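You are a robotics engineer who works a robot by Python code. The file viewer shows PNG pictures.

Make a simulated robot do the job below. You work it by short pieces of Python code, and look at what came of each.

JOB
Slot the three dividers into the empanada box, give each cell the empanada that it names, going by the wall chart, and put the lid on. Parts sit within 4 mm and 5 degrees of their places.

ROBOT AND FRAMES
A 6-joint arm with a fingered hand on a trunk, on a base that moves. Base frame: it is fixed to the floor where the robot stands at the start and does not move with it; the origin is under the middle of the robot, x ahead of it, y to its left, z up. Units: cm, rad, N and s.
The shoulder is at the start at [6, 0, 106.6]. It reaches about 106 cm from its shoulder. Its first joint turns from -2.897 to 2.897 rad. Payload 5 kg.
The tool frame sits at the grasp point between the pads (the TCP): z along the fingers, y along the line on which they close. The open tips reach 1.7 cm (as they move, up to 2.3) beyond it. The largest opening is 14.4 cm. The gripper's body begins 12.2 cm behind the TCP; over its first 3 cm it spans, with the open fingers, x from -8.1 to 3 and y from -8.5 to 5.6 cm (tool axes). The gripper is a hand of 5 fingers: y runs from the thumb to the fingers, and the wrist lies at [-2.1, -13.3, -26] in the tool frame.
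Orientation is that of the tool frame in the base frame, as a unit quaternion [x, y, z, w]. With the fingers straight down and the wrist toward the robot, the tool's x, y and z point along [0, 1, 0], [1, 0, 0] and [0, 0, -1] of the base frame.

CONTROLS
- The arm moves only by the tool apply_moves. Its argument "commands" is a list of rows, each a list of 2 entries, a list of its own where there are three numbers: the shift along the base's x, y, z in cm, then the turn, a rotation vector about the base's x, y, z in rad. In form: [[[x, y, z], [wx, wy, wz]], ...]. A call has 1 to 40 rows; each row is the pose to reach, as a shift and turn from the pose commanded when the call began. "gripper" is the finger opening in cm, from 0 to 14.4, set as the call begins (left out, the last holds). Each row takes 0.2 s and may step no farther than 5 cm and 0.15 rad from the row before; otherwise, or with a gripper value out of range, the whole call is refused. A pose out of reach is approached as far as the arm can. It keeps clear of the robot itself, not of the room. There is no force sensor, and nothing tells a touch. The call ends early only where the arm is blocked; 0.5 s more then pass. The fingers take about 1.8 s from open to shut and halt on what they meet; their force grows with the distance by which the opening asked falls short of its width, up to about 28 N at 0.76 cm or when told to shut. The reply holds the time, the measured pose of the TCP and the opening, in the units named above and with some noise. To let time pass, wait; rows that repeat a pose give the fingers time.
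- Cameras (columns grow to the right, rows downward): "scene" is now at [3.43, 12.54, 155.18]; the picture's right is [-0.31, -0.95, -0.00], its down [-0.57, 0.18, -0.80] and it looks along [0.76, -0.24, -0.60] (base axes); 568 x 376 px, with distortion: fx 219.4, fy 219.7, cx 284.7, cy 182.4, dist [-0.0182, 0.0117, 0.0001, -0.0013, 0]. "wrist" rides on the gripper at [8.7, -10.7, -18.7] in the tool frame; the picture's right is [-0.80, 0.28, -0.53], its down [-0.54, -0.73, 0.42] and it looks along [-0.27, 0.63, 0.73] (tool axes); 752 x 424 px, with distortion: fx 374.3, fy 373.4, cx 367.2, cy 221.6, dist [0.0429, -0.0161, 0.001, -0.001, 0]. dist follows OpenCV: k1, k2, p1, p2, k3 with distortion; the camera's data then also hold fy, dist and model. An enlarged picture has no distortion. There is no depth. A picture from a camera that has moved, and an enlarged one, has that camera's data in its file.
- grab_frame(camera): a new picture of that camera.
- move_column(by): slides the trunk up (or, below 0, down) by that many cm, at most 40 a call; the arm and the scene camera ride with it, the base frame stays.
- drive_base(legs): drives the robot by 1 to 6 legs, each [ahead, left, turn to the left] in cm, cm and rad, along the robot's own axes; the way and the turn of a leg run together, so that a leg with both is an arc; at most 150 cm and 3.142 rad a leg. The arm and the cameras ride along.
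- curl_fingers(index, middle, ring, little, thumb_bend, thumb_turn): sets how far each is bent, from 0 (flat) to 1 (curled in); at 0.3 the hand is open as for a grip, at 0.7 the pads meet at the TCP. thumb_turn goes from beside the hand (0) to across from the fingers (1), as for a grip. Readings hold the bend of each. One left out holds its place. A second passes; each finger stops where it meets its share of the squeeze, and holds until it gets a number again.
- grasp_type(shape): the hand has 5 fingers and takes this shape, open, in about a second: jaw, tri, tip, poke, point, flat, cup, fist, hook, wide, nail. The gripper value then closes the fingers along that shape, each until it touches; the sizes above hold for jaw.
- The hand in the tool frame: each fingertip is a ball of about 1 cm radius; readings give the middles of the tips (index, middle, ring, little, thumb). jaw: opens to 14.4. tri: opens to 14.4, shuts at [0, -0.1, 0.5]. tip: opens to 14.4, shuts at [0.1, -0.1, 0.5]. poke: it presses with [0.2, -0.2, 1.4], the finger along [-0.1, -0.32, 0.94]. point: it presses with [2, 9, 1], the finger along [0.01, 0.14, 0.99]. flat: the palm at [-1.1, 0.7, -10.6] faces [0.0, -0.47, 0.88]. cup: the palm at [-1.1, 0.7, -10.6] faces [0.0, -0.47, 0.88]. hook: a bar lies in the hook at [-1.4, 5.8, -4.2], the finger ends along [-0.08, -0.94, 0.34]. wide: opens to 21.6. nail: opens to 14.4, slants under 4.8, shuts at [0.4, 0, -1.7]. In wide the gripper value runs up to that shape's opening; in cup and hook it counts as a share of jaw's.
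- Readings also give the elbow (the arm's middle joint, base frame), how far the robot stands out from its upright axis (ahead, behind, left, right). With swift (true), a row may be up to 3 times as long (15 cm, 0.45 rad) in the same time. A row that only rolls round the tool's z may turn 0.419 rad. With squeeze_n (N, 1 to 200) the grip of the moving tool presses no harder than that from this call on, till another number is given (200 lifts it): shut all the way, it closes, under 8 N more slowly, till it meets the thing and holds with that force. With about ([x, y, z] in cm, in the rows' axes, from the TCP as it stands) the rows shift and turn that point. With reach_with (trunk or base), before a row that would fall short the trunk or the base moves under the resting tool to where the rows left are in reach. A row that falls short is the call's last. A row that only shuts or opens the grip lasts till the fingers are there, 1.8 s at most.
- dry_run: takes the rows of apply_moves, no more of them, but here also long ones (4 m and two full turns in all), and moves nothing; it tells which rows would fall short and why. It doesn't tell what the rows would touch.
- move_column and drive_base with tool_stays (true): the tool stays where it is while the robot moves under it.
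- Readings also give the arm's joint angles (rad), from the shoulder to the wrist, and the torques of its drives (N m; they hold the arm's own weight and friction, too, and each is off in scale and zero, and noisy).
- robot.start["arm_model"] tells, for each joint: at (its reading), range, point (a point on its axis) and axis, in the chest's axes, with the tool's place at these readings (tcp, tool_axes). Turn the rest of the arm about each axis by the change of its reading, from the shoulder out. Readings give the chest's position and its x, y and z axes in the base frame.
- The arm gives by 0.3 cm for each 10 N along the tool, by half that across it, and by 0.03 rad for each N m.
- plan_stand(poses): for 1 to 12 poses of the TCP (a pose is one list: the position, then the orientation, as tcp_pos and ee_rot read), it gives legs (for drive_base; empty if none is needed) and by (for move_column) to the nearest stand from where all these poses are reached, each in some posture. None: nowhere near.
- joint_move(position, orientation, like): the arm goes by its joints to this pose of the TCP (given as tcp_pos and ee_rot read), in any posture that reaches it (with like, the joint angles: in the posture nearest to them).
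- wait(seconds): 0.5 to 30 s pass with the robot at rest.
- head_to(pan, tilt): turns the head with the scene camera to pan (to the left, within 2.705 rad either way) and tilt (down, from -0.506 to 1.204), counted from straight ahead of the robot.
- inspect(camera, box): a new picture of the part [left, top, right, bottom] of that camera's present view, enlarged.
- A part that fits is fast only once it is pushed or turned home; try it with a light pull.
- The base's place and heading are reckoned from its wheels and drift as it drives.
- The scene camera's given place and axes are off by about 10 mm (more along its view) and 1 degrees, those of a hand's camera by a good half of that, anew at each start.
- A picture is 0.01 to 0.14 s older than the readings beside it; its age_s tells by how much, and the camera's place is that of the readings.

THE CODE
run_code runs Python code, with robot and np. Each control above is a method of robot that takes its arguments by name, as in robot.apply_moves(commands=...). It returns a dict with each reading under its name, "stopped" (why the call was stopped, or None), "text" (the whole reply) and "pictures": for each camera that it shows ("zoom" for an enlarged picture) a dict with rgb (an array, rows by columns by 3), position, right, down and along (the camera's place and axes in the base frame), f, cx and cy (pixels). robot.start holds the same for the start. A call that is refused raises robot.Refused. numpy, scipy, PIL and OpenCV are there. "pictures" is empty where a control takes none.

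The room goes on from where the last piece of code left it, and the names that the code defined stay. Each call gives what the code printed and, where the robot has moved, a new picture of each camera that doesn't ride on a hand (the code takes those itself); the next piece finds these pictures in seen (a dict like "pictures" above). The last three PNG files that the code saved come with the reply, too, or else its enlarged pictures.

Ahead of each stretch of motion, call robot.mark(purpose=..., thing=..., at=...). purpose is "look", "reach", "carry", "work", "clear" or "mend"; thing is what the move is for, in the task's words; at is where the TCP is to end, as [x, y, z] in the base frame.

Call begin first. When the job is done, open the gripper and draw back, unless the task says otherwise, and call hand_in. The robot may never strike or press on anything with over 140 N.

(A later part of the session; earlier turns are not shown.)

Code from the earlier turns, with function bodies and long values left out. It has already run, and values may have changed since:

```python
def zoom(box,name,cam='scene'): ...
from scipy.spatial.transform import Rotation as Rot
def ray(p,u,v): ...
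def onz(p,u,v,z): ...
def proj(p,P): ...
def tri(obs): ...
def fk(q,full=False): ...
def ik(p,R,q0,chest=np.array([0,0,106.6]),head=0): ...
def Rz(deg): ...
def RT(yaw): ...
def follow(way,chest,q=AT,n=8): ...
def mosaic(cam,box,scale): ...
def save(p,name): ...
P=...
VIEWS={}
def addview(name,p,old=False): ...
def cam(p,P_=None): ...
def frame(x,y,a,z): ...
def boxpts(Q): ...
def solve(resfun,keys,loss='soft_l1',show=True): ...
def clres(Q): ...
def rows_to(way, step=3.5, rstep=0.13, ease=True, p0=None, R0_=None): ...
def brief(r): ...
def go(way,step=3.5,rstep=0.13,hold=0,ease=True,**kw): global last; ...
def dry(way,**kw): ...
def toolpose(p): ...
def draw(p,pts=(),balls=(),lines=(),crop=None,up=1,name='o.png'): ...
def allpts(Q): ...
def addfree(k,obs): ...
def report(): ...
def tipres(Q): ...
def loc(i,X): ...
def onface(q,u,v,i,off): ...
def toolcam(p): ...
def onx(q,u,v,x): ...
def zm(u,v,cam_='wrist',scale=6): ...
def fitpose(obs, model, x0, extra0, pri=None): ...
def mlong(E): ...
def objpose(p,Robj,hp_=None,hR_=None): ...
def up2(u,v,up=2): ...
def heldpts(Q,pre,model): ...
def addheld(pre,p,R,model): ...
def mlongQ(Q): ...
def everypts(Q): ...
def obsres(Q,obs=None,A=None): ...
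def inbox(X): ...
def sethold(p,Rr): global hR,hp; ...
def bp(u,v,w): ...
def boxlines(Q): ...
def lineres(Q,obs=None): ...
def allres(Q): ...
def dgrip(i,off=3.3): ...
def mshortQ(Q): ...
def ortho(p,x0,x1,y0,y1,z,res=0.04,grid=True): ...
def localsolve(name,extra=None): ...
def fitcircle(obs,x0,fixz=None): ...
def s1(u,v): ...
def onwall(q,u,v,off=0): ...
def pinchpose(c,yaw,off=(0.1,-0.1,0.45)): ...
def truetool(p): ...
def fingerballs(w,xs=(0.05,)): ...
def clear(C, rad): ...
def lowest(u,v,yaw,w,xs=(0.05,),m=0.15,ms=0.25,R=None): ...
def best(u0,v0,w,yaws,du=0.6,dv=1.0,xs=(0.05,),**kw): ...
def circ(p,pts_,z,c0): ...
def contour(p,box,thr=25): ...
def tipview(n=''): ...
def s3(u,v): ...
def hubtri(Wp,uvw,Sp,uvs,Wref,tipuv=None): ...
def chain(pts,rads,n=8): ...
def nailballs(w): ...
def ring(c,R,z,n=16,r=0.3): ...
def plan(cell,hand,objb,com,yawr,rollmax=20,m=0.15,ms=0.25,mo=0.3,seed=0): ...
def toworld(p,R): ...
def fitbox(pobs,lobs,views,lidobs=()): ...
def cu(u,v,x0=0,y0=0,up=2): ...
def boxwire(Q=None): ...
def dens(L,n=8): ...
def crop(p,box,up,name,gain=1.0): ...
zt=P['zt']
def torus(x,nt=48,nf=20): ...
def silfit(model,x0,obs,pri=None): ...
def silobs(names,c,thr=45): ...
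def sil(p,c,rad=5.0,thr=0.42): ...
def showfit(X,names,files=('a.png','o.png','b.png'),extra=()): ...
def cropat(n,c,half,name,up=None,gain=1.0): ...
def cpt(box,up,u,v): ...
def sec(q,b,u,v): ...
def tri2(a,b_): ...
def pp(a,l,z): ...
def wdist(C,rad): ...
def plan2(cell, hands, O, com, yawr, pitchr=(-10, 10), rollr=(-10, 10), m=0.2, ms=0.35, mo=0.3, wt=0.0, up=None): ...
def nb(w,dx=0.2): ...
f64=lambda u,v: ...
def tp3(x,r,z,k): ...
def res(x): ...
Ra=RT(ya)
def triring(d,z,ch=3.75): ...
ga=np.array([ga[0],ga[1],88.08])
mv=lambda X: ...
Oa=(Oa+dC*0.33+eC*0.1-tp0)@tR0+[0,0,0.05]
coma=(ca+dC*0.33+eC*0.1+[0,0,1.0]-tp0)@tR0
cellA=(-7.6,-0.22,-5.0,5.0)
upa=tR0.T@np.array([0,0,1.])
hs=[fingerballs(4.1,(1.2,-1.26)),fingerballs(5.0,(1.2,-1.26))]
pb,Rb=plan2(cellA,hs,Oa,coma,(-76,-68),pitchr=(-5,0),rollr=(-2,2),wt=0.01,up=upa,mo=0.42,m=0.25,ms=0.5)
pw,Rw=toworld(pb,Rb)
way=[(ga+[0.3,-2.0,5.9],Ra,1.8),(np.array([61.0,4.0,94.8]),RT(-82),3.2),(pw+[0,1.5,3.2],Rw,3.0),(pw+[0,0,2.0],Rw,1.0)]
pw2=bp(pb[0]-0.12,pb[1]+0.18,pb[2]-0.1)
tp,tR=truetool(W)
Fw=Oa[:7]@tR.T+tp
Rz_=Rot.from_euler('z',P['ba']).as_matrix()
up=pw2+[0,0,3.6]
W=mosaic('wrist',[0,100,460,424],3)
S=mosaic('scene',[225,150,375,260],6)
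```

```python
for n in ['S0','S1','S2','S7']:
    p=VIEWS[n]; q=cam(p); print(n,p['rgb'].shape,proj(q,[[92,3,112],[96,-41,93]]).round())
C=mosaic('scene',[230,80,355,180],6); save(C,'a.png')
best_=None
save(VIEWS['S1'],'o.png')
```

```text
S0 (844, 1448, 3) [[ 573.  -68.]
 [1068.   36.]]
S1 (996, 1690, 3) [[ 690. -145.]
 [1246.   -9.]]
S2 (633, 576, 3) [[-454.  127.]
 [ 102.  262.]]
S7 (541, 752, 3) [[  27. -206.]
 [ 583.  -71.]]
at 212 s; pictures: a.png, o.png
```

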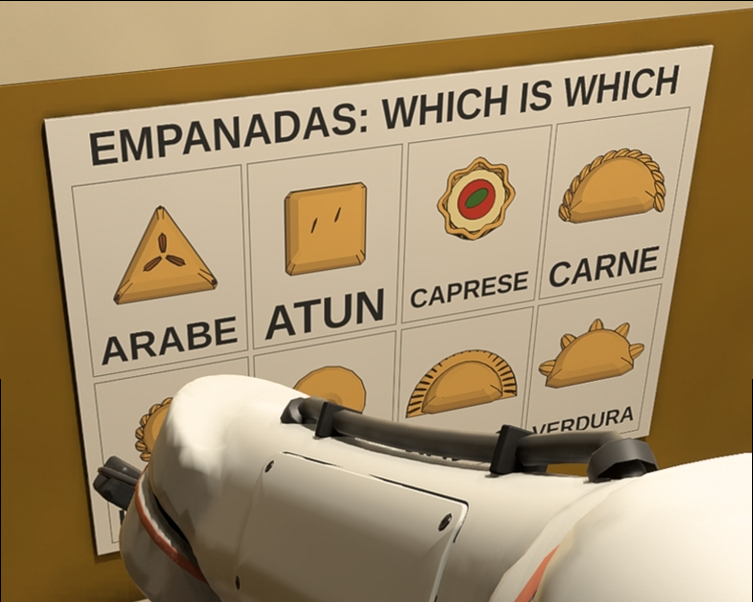

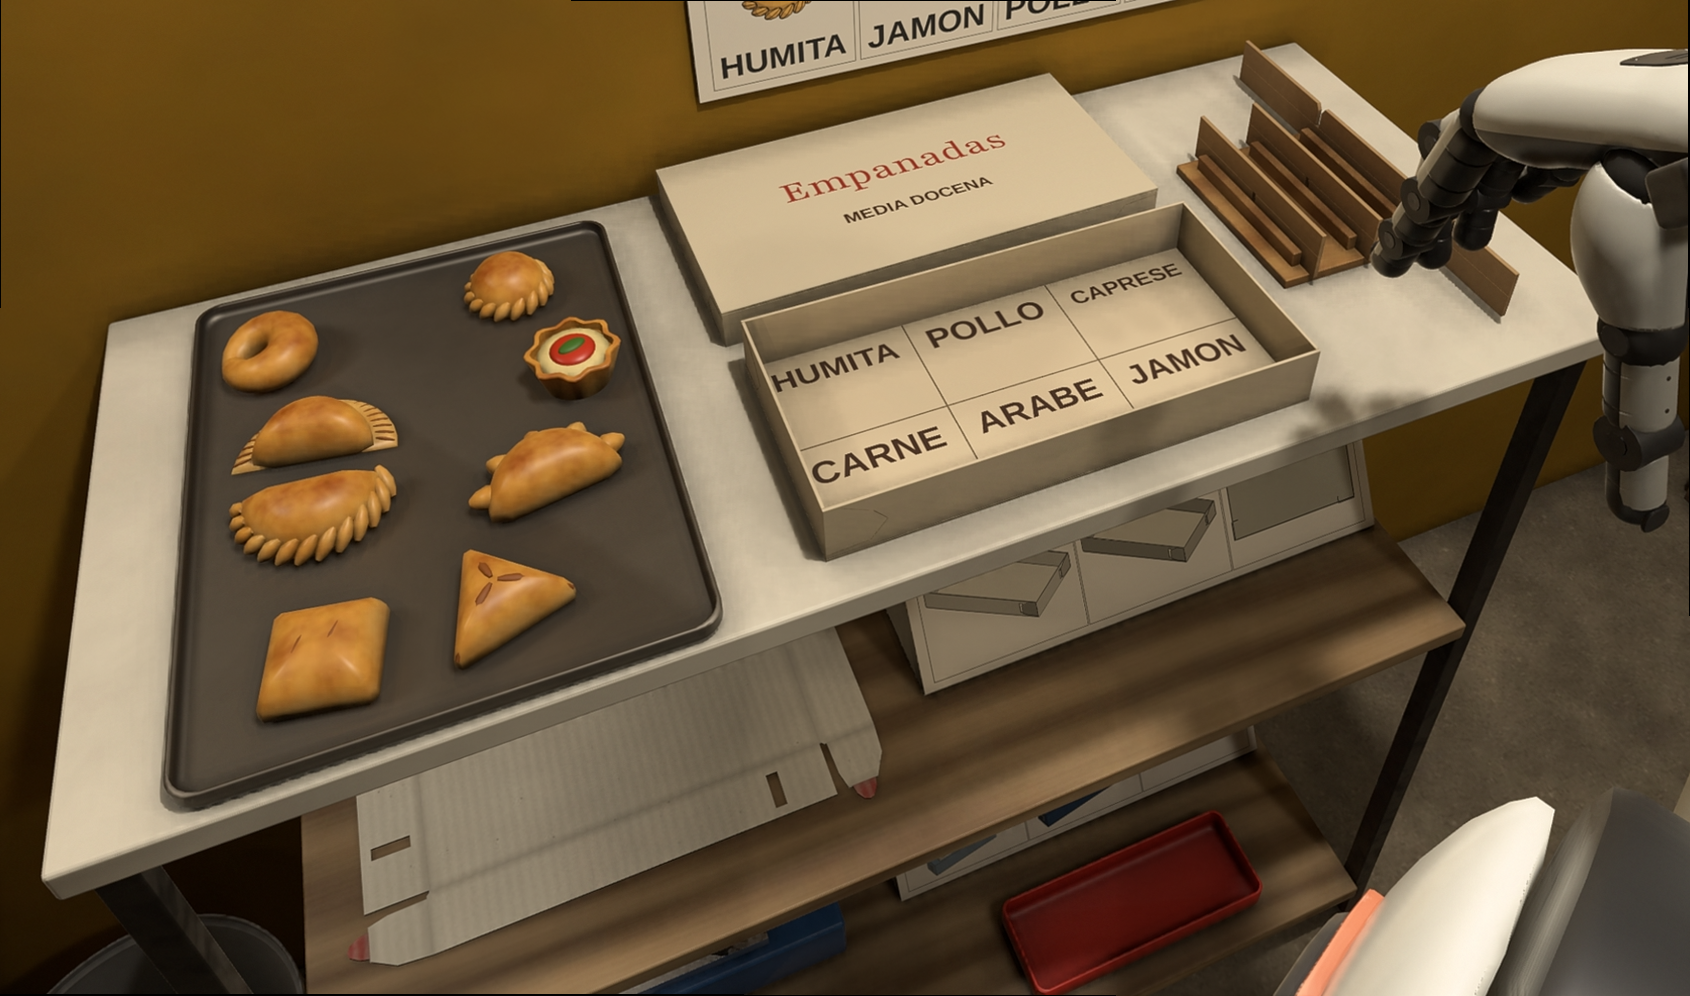

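```python
nw=np.array([np.cos(.087),np.sin(.087),0]); tw=np.array([-nw[1],nw[0],0])
def nt(n,t,z): return nw*n+tw*t+np.array([0,0,z])
def NT(X): X=np.array(X,float); return np.stack([X@nw,X@tw,X[...,2]],-1)
Rl=RT(5.3)
robot.mark(purpose="reach",thing="lid",at=[float(x) for x in nt(82,-16.1,90.5)])
way=[(nt(70,-16.1,95.5),RT(-35)),(nt(79.0,-16.1,93.8),Rl)]
dry(way)
r=robot.grasp_type(shape='wide'); last=r
print(r['gripper_width'],r['fingertips'],r['bend'])
r=go(way,step=3.0,rstep=0.14,gripper=14.0,squeeze_n=200)
W=mosaic('wrist',[0,0,752,424],2); addview('W72',W); save(W,'a.png')
S=mosaic('scene',[225,130,375,260],6); addview('S72',S); save(S,'o.png')
```

```text
every row is in reach
fingertips at the last pose, as now bent (base frame): [[83.6, -7.5, 93.2], [83.8, -10.0, 93.2], [79.5, -12.7, 101.5], [79.4, -14.3, 102.5], [76.4, -9.5, 93.3]]
20.4 [[0.81, 11.25, -2.14], [-1.45, 11.55, -2.16], [-4.11, 11.29, -2.46], [-6.79, 10.25, -4.52], [-0.21, -11.71, -1.93]] [0.17, 0.16, 0.16, 0.06, 0.0, 1.0]
t 215.1 stop None tcp [80.09, -9.09, 93.86] cmd [80.1  -9.17 93.8 ] rot err [0.0, -0.003, 0.001] w 13.4 
  q [0.239, 0.253, 0.0, 1.656, 0.143, 0.74, -0.735] tau [0.29, -26.34, 1.2, -18.44, 1.27, -1.61, 0.28] chest [9.83, 0.1, 96.57] 
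  tips [[0.81, 7.99, 0.55], [-1.63, 7.96, 0.55], [-3.92, 8.09, 0.01], [-6.1, 7.78, -2.58], [-0.07, -8.08, 0.34]] bend [0.32, 0.31, 0.31, 0.31, 0.34, 0.97]
at 215 s; pictures: scene, a.png, o.png
```

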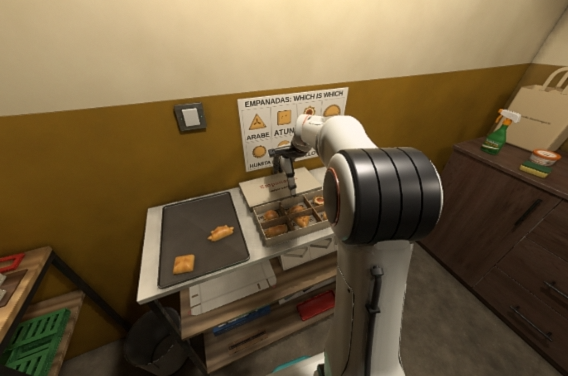

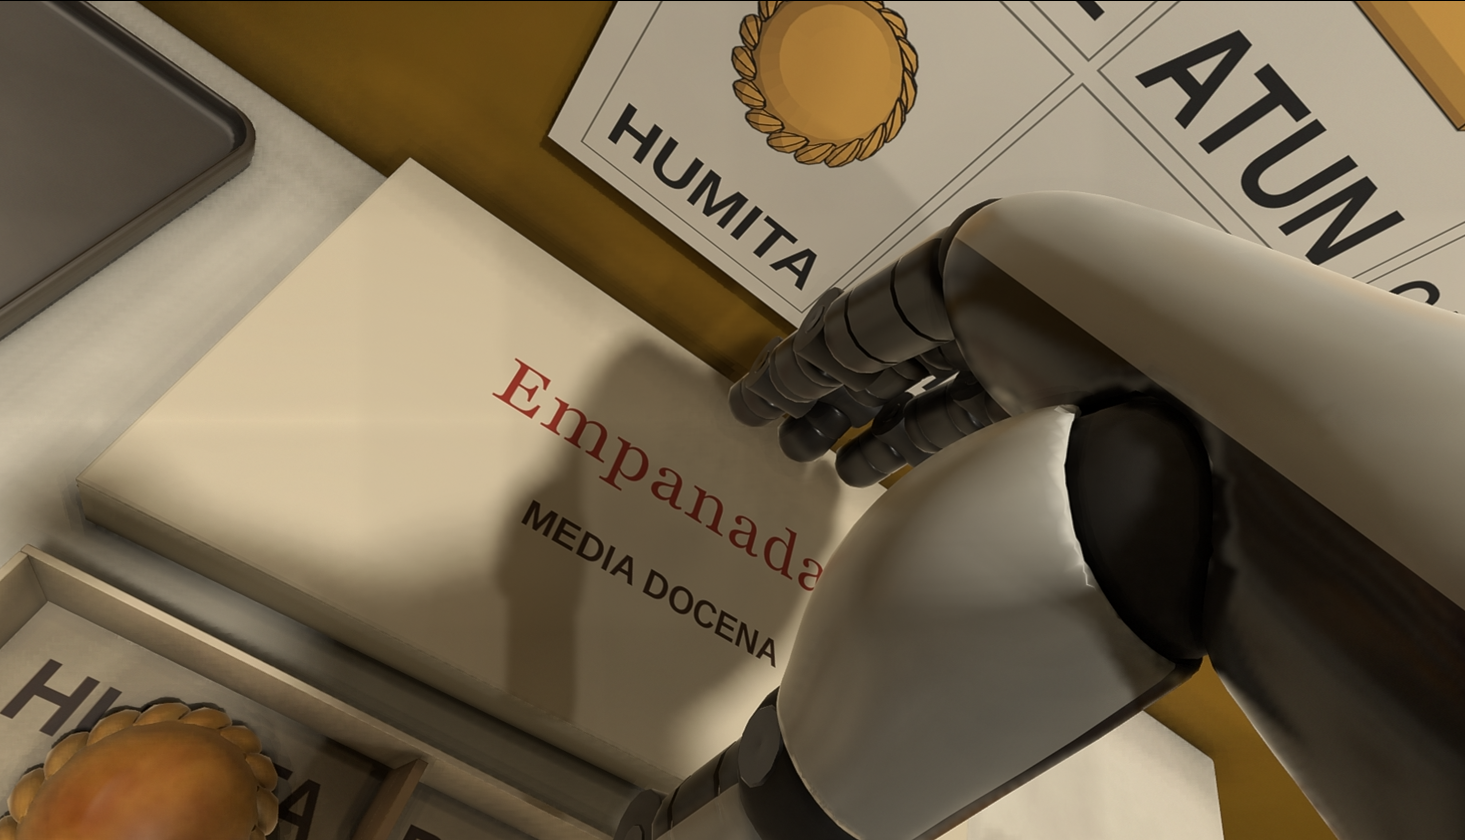

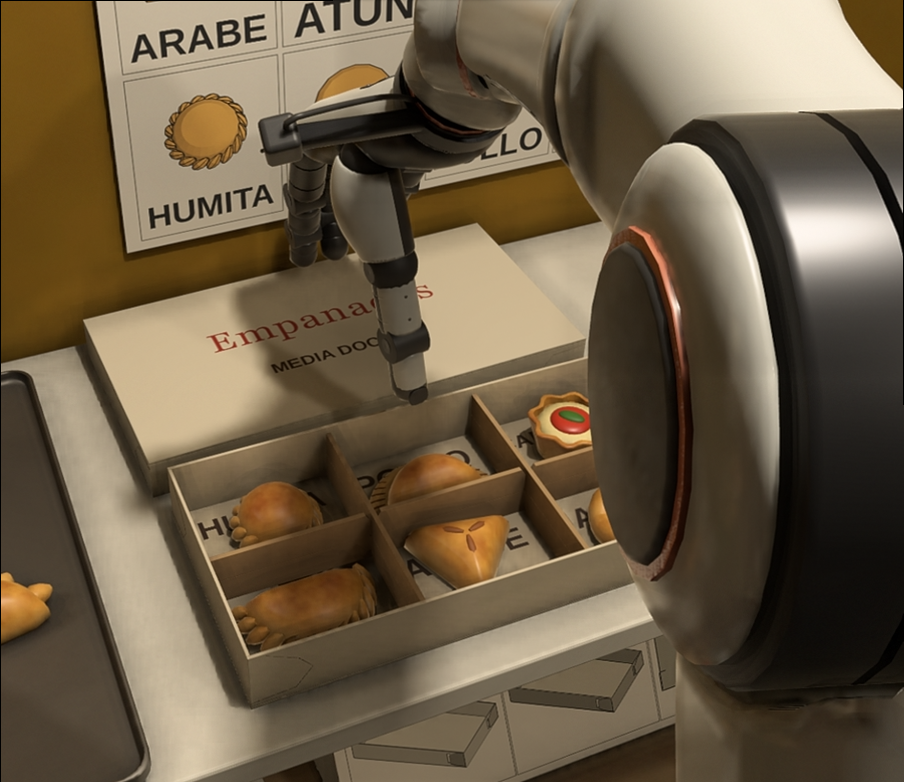

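```python
q=cam(VIEWS['W72']); qs=cam(VIEWS['S72'])
print('wall foot',[NT(onz(q,u,v,zt)).round(2) for u,v in [(150,8),(300,114),(385,175)]])
print('lid FL',NT(onz(q,410,157,zt+2.8)).round(2),'NL',NT(onz(q,76,483,zt+2.8)).round(2),'FR',NT(onz(q,1214,759,zt+2.8)).round(2),'far mid',NT(onz(q,720,372,zt+2.8)).round(2),'near',NT(onz(q,560,741,zt+2.8)).round(2))
print('box FL',NT(onz(q,25,545,zt+4.07)).round(2),'far',NT(onz(q,560,818,zt+4.07)).round(2))
X,e=tri([(q,548,135),(qs,126,253)]); print('chart corner',NT(X).round(2),e)
X,e=tri([(q,410,157),(qs,83,319)]); print('lid FL',NT(X).round(2),e)
X,e=tri([(q,76,483),(qs,147,464)]); print('lid NL',NT(X).round(2),e)
X,e=tri([(q,1214,759),(qs,477,223)]); print('lid FR',NT(X).round(2),e)
X,e=tri([(q,25,545),(qs,168,467)]); print('box FL',NT(X).round(2),e)
A_=allpts(P); print({k:NT(A_[k]).round(2) for k in ['FL','FR','NL','NR','lFL','lNL','lFR','lNR']})
tp,tR=truetool(VIEWS['W72']); print(NT(tp),NT(np.array(last['fingertips'])@tR.T+tp).round(2))
print('front edge',[NT(onz(qs,u,v,zt)).round(2) for u,v in [(180,765),(600,603)]])
crop(VIEWS['W72'],(690,230,1010,500),4,'a.png',1.8)
```

```text
wall foot [array([92.32, 11.27, 86.49]), array([92.31,  5.09, 86.49]), array([92.27,  1.23, 86.49])]
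lid FL [91.21  0.17 89.29] NL [74.79 -0.38 89.29] FR [ 89.72 -50.21  89.29] far mid [ 91.62 -14.95  89.29] near [ 74.68 -14.88  89.29]
box FL [72.75 -1.02 90.56] far [ 72.56 -15.35  90.56]
chart corner [92.67 -3.74 93.09] [0.0, 0.0]
lid FL [91.18  0.16 89.33] [0.01, 0.01]
lid NL [74.89 -0.25 89.19] [0.11, 0.11]
lid FR [ 75.15 -22.3  103.07] [1.29, 1.29]
box FL [72.75 -1.02 90.59] [0.01, 0.01]
{'FL': array([72.86, -0.96, 90.55]), 'FR': array([ 72.85, -31.87,  90.55]), 'NL': array([57.35, -0.95, 90.55]), 'NR': array([ 57.33, -31.86,  90.55]), 'lFL': array([91.16,  0.13, 89.29]), 'lNL': array([74.95, -0.27, 89.29]), 'lFR': array([ 91.93, -31.51,  89.29]), 'lNR': array([ 75.72, -31.91,  89.29])}
[ 79.07 -16.08  93.98] [[ 87.05 -15.2   93.45]
 [ 87.04 -17.64  93.46]
 [ 87.19 -19.92  94.  ]
 [ 86.89 -22.1   96.59]
 [ 70.99 -16.22  93.62]]
front edge [array([55.29,  3.61, 86.49]), array([ 56.49, -22.02,  86.49])]
at 215 s; pictures: a.png
```

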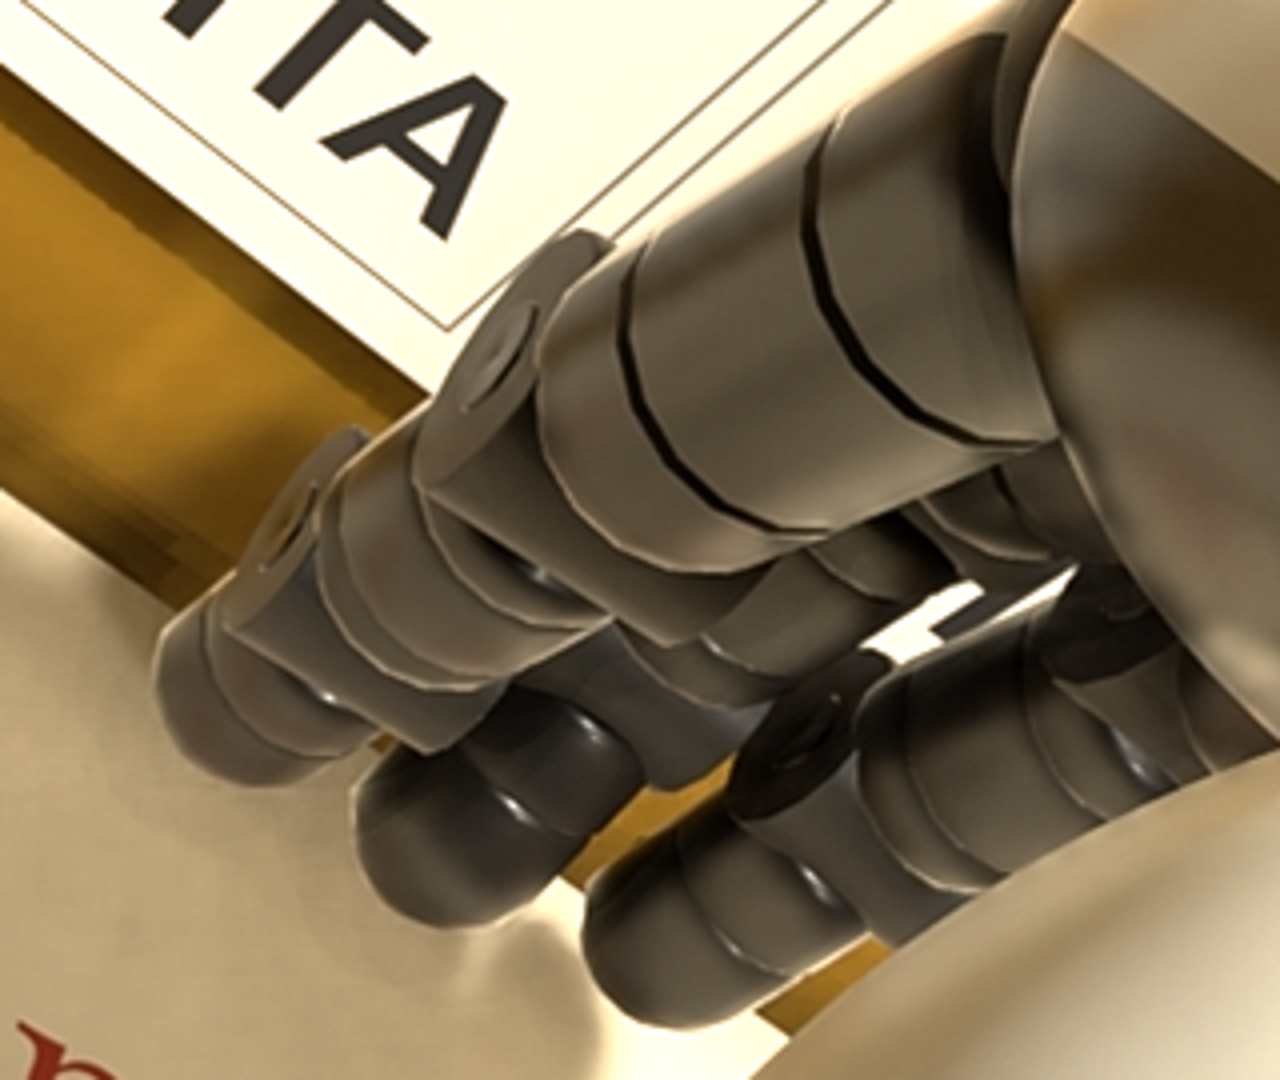

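```python
def lidwire(c,R):
    L_,W_,H_=P['lL'],P['lW'],P['lH']
    top=np.array([[W_,L_,H_],[W_,-L_,H_],[-W_,-L_,H_],[-W_,L_,H_],[W_,L_,H_]]); bot=top*[1,1,0]
    out=[top,bot[2:]]+[np.array([top[i],bot[i]]) for i in (0,2,3)]
    return [x@R.T+c for x in out]
cl0=np.array([P['lx'],P['ly'],zt]); Rl0=Rot.from_euler('z',P['la']).as_matrix()
FE=[np.array([nt(54.4,t,zt) for t in np.linspace(-40,10,11)])]
draw(VIEWS['W72'],lines=dens(lidwire(cl0,Rl0))+dens(boxwire()),name='a.png',crop=(0,100,1000,840))
draw(VIEWS['S72'],lines=dens(lidwire(cl0,Rl0))+FE,name='o.png',crop=(60,200,700,780),up=2)
```

```text
at 215 s; pictures: a.png, o.png
```

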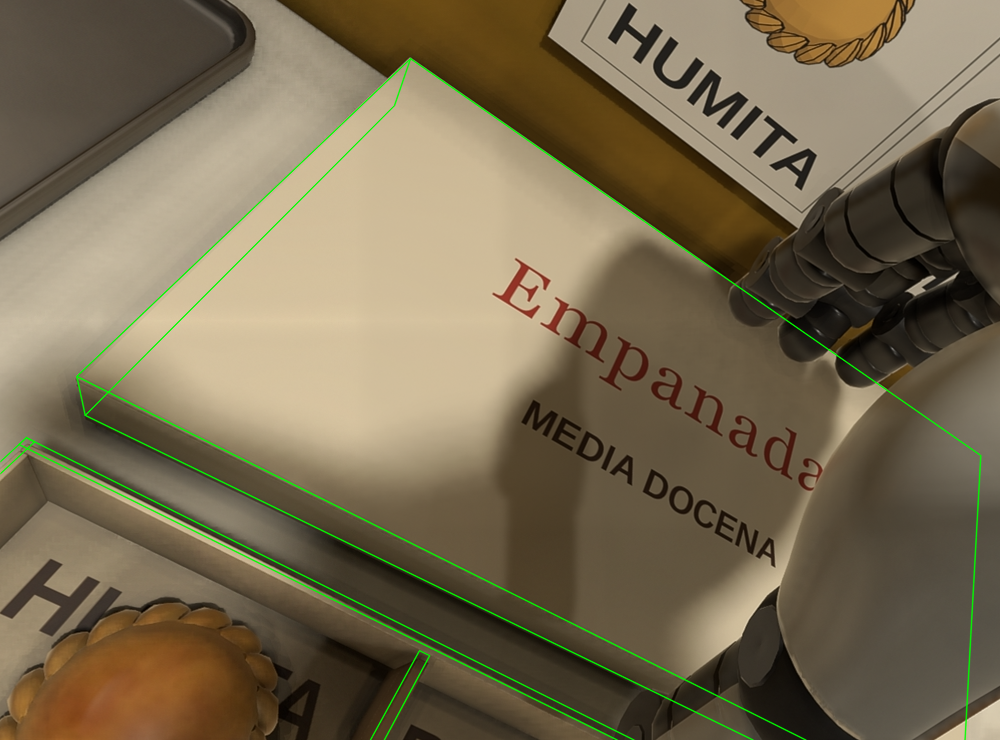

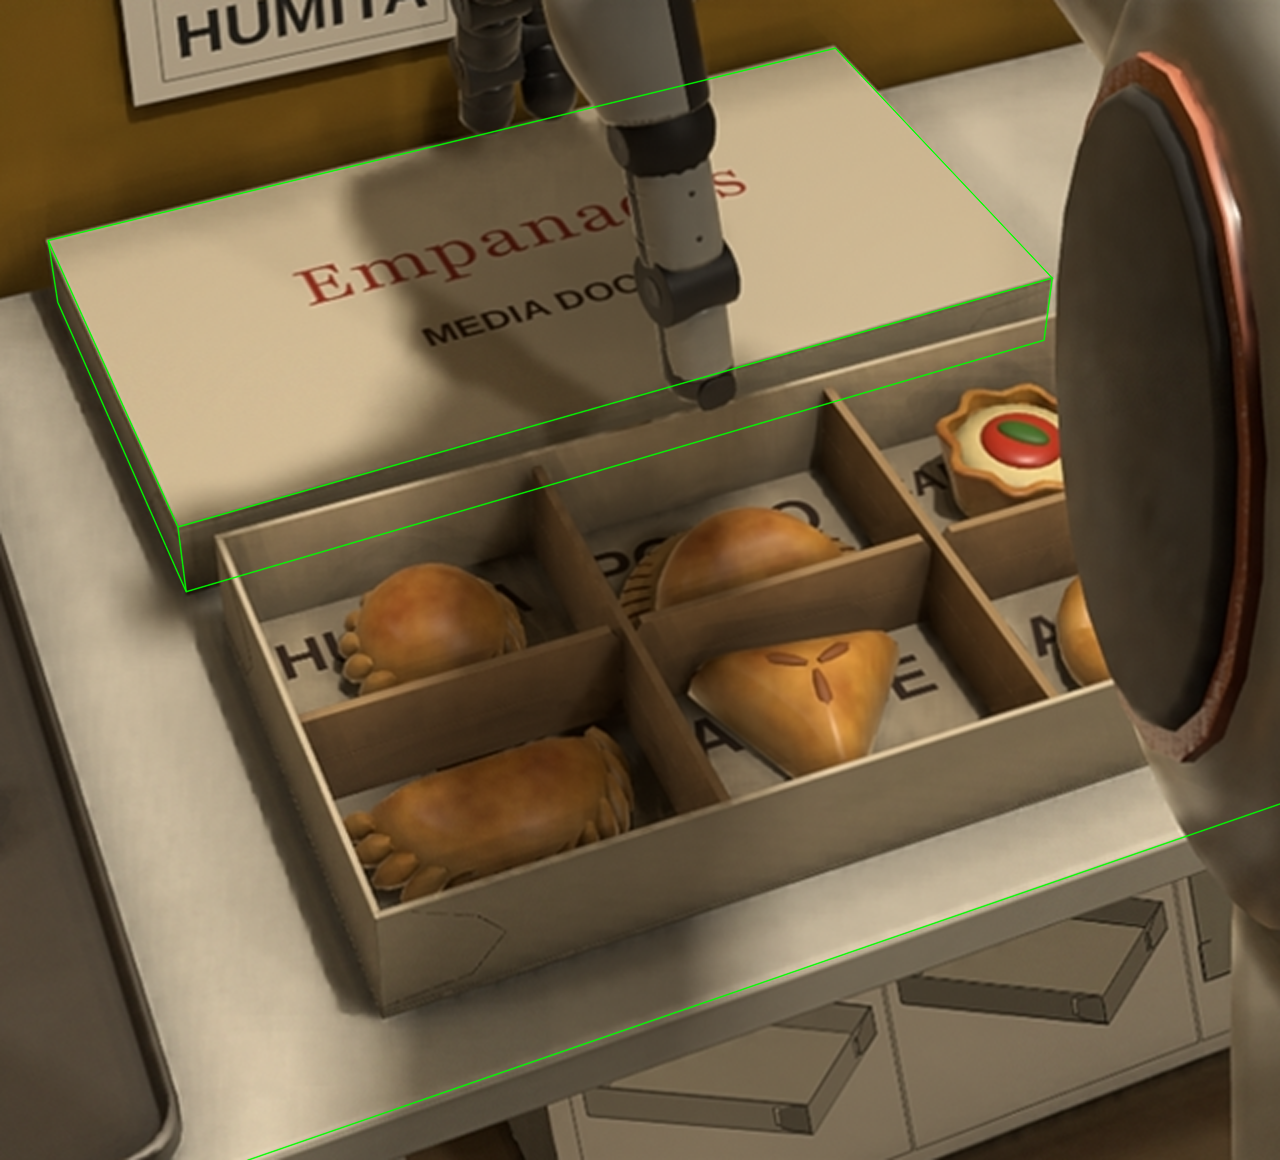

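```python
Rd=RT(5.3)@Rot.from_euler('x',-1.5,degrees=True).as_matrix()
pd=nt(81.95,-16.1,90.5)
robot.mark(purpose="reach",thing="lid",at=[float(x) for x in pd])
r=go([(nt(81.9,-16.1,92.3),Rd,1.4),(pd+[0,0,0.6],Rd,0.6),(pd,Rd,0.25)],gripper=13.3,ease=False)
W=mosaic('wrist',[0,0,500,424],2); addview('W73',W)
S=mosaic('scene',[225,150,375,260],6); addview('S73',S)
draw(W,lines=dens(lidwire(cl0,Rl0))+dens(boxwire()),name='a.png'); draw(S,lines=dens(lidwire(cl0,Rl0)),name='o.png',crop=(60,60,700,620),up=2)
tp,tR=truetool(W); print(NT(tp),NT(np.array(r['fingertips'])@tR.T+tp).round(2))
```

```text
t 216.8 stop None tcp [83.04, -8.81, 90.5] cmd [83.04 -8.92 90.5 ] rot err [-0.004, 0.003, 0.002] w 13.33 
  q [0.227, 0.344, 0.0, 1.627, 0.209, 0.644, -0.744] tau [1.46, -27.07, 1.31, -17.49, 0.99, -1.56, 0.21] chest [9.88, 0.02, 96.64] 
  tips [[0.85, 7.69, 0.5], [-1.59, 7.71, 0.58], [-3.85, 7.81, -0.01], [-6.11, 7.64, -2.53], [0.04, -7.86, 0.43]] bend [0.33, 0.33, 0.33, 0.34, 0.33, 0.97]
[ 82.18 -16.13  90.51] [[ 89.87 -15.21  90.22]
 [ 89.91 -17.65  90.15]
 [ 90.02 -19.9   90.75]
 [ 89.81 -22.16  93.27]
 [ 74.33 -16.18  89.87]]
at 217 s; pictures: scene, a.png, o.png
```

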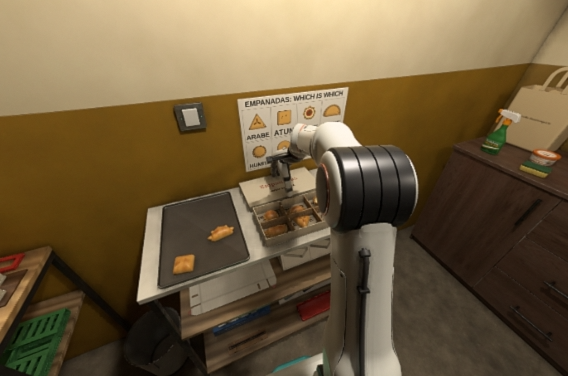

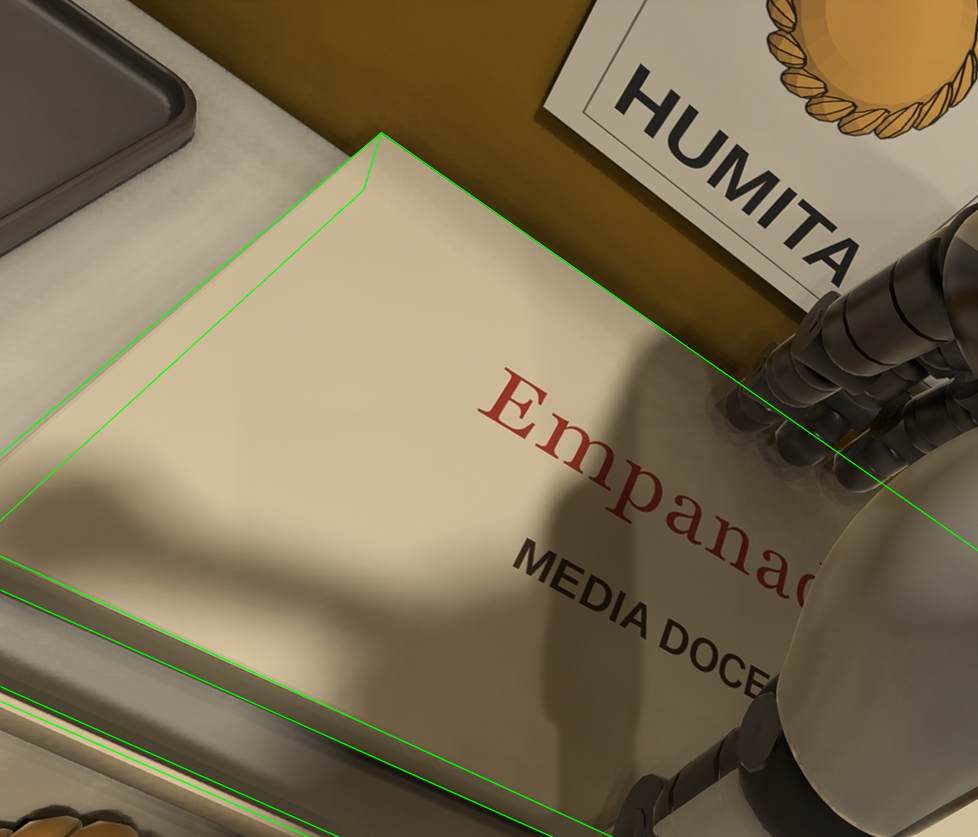

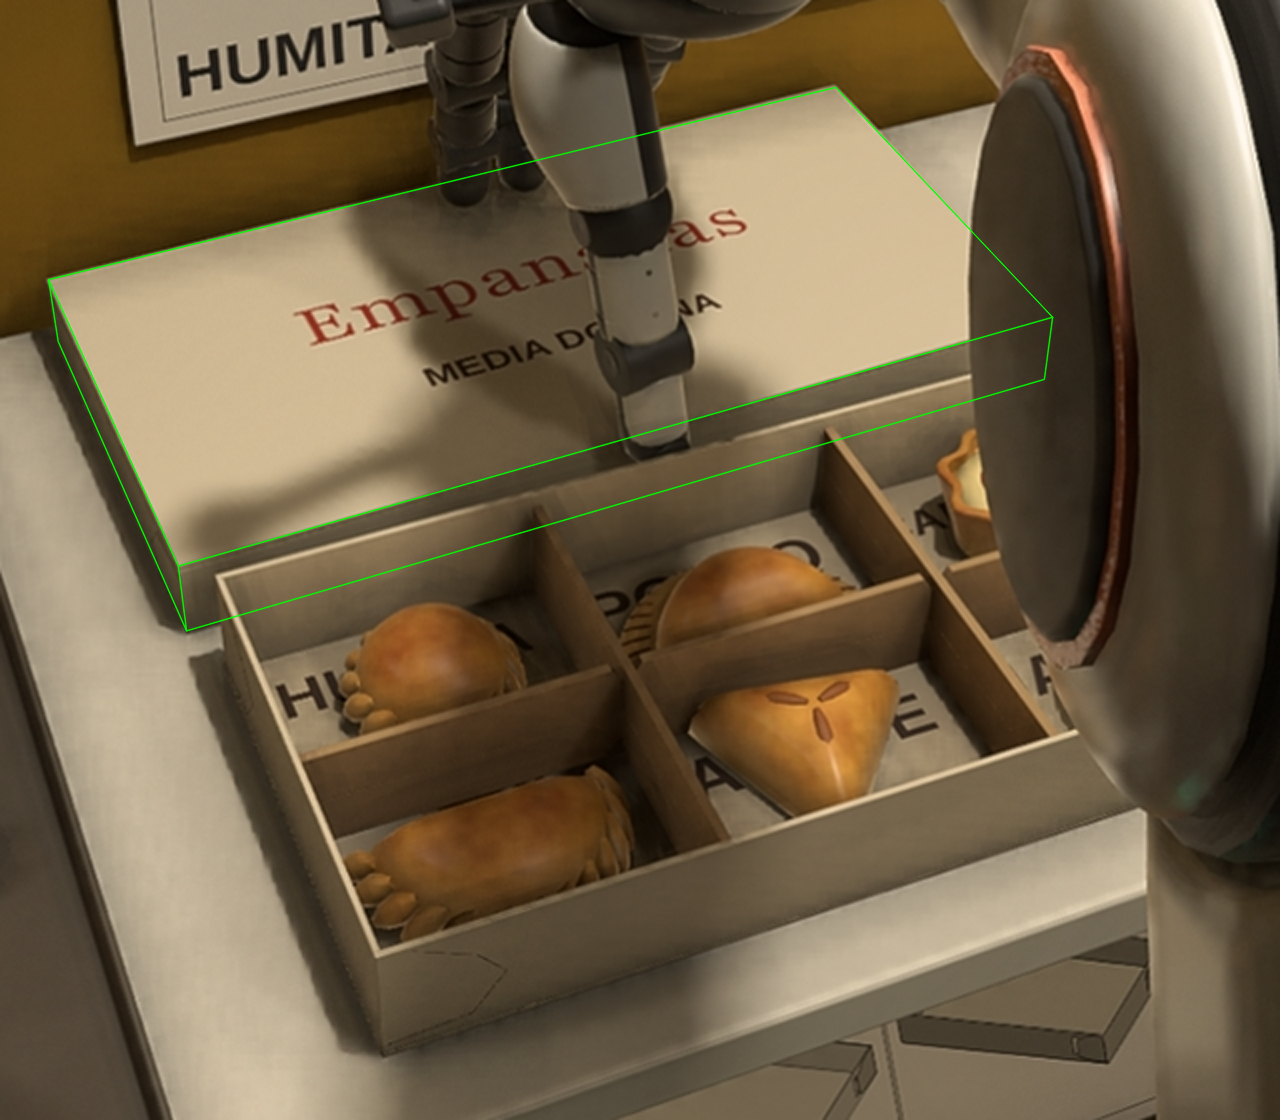

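```python
robot.mark(purpose="work",thing="lid",at=[float(x) for x in nt(79.4,-16.1,90.25)])
r=go([(nt(81.9,-16.1,90.22),Rd,0.15),(nt(80.6,-16.1,90.22),Rd,0.33)],ease=False)
W=mosaic('wrist',[0,0,500,424],2); addview('W74',W)
S=mosaic('scene',[225,150,375,260],6); addview('S74',S)
draw(W,lines=dens(lidwire(cl0,Rl0))+dens(boxwire()),name='a.png'); draw(S,lines=dens(lidwire(cl0,Rl0))+dens(boxwire()),name='o.png',crop=(60,60,700,620),up=2)
tp,tR=truetool(W); print(NT(tp),NT(np.array(r['fingertips'])@tR.T+tp).round(2))
```

```text
t 218.5 stop None tcp [81.91, -9.13, 90.37] cmd [81.69 -9.04 90.22] rot err [-0.005, -0.012, 0.002] w 13.35 
  q [0.234, 0.307, 0.0, 1.684, 0.25, 0.609, -0.773] tau [0.94, -23.96, 1.35, -14.54, 0.62, -0.54, 0.15] chest [9.87, 0.03, 96.64] 
  tips [[0.85, 7.69, 0.5], [-1.61, 7.69, 0.55], [-3.85, 7.81, -0.01], [-6.11, 7.64, -2.53], [0.01, -7.64, 0.38]] bend [0.33, 0.33, 0.33, 0.34, 0.33, 0.98]
[ 80.81 -16.1   90.42] [[ 88.5  -15.18  90.24]
 [ 88.53 -17.64  90.2 ]
 [ 88.64 -19.88  90.78]
 [ 88.39 -22.12  93.31]
 [ 73.19 -16.16  89.73]]
at 219 s; pictures: scene, a.png, o.png
```

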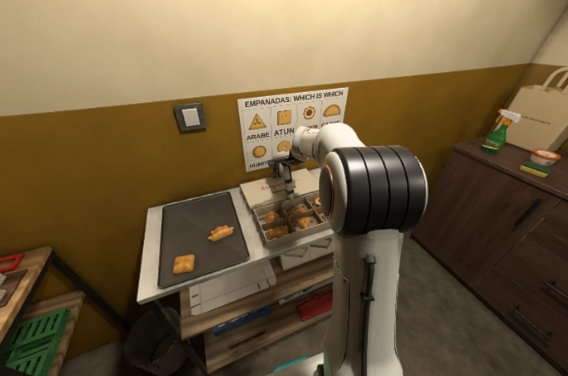

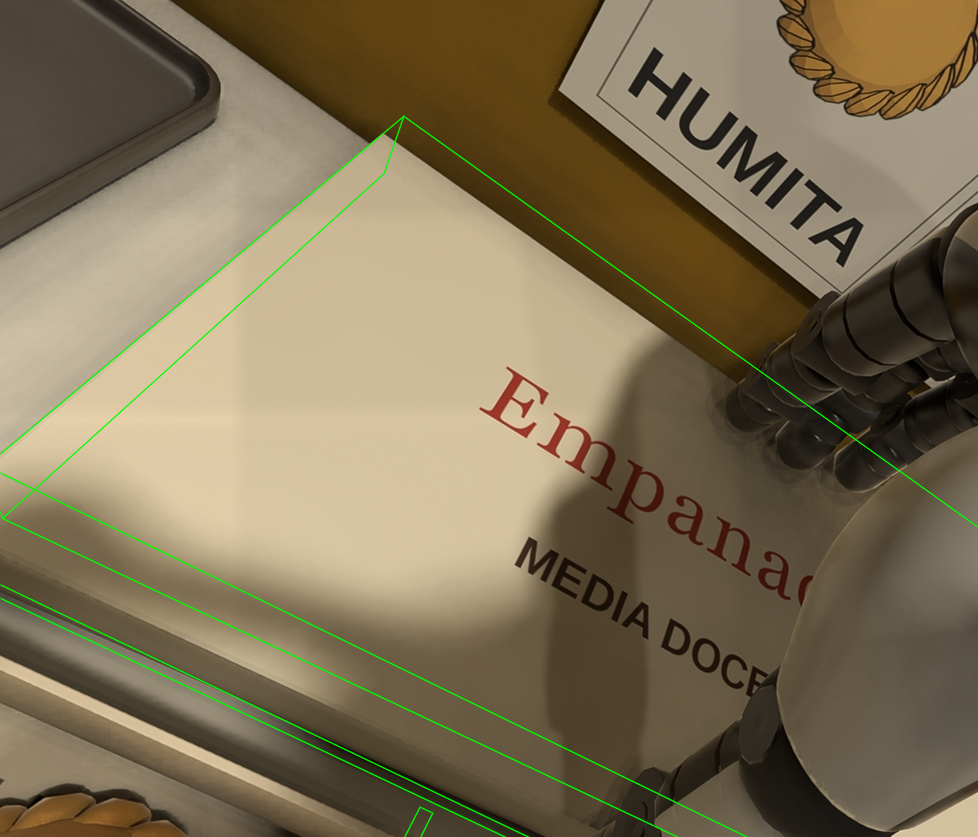

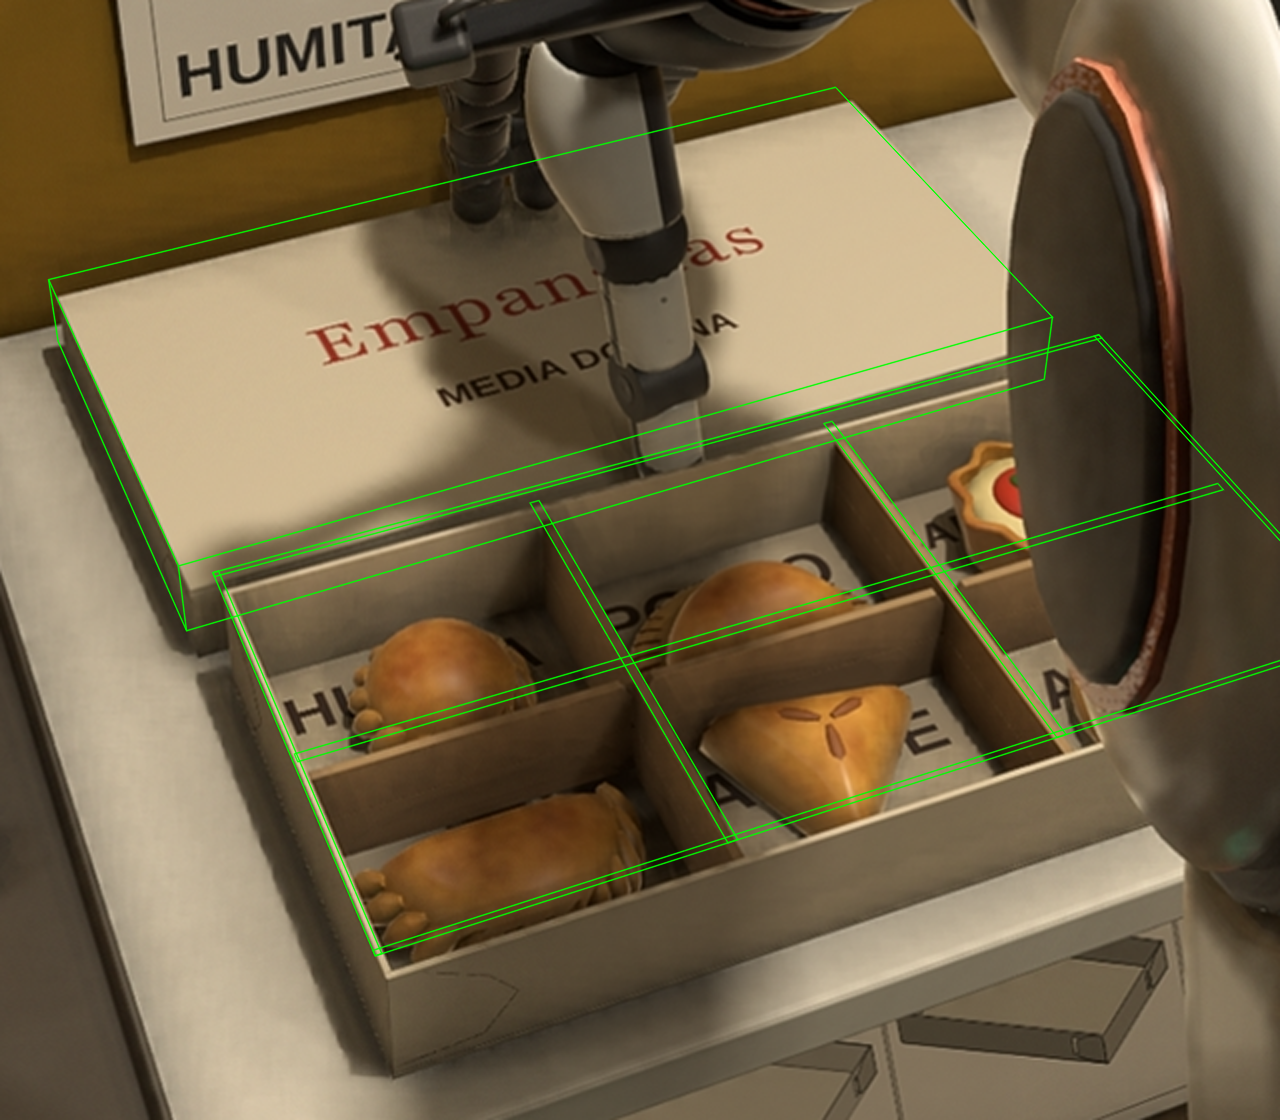

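```python
r=go([(nt(79.25,-16.1,90.24),Rd,0.4)],ease=False)
W=mosaic('wrist',[0,0,500,424],2); addview('W75',W)
S=mosaic('scene',[225,150,375,260],6); addview('S75',S)
cl1=cl0-nw*2.45
draw(W,lines=dens(lidwire(cl1,Rl0)),name='a.png'); draw(S,lines=dens(lidwire(cl1,Rl0))+[L-nw*2.3 for L in dens(boxwire())],name='o.png',crop=(60,60,700,620),up=2)
tp,tR=truetool(W); print(NT(tp),NT(np.array(r['fingertips'])@tR.T+tp).round(2))
```

```text
t 219.9 stop None tcp [80.71, -9.26, 90.44] cmd [80.35 -9.15 90.24] rot err [-0.005, -0.012, 0.004] w 13.39 
  q [0.243, 0.276, 0.0, 1.726, 0.269, 0.602, -0.796] tau [1.2, -23.2, 1.37, -15.21, 0.53, -0.81, 0.16] chest [9.87, 0.03, 96.64] 
  tips [[0.85, 7.69, 0.5], [-1.48, 7.58, 0.5], [-3.85, 7.81, -0.01], [-6.11, 7.64, -2.53], [0.01, -7.78, 0.43]] bend [0.33, 0.33, 0.33, 0.34, 0.32, 0.98]
[ 79.61 -16.09  90.38] [[ 87.3  -15.17  90.18]
 [ 87.21 -17.5   90.19]
 [ 87.45 -19.87  90.72]
 [ 87.2  -22.11  93.25]
 [ 71.85 -16.17  89.64]]
at 220 s; pictures: scene, a.png, o.png
```

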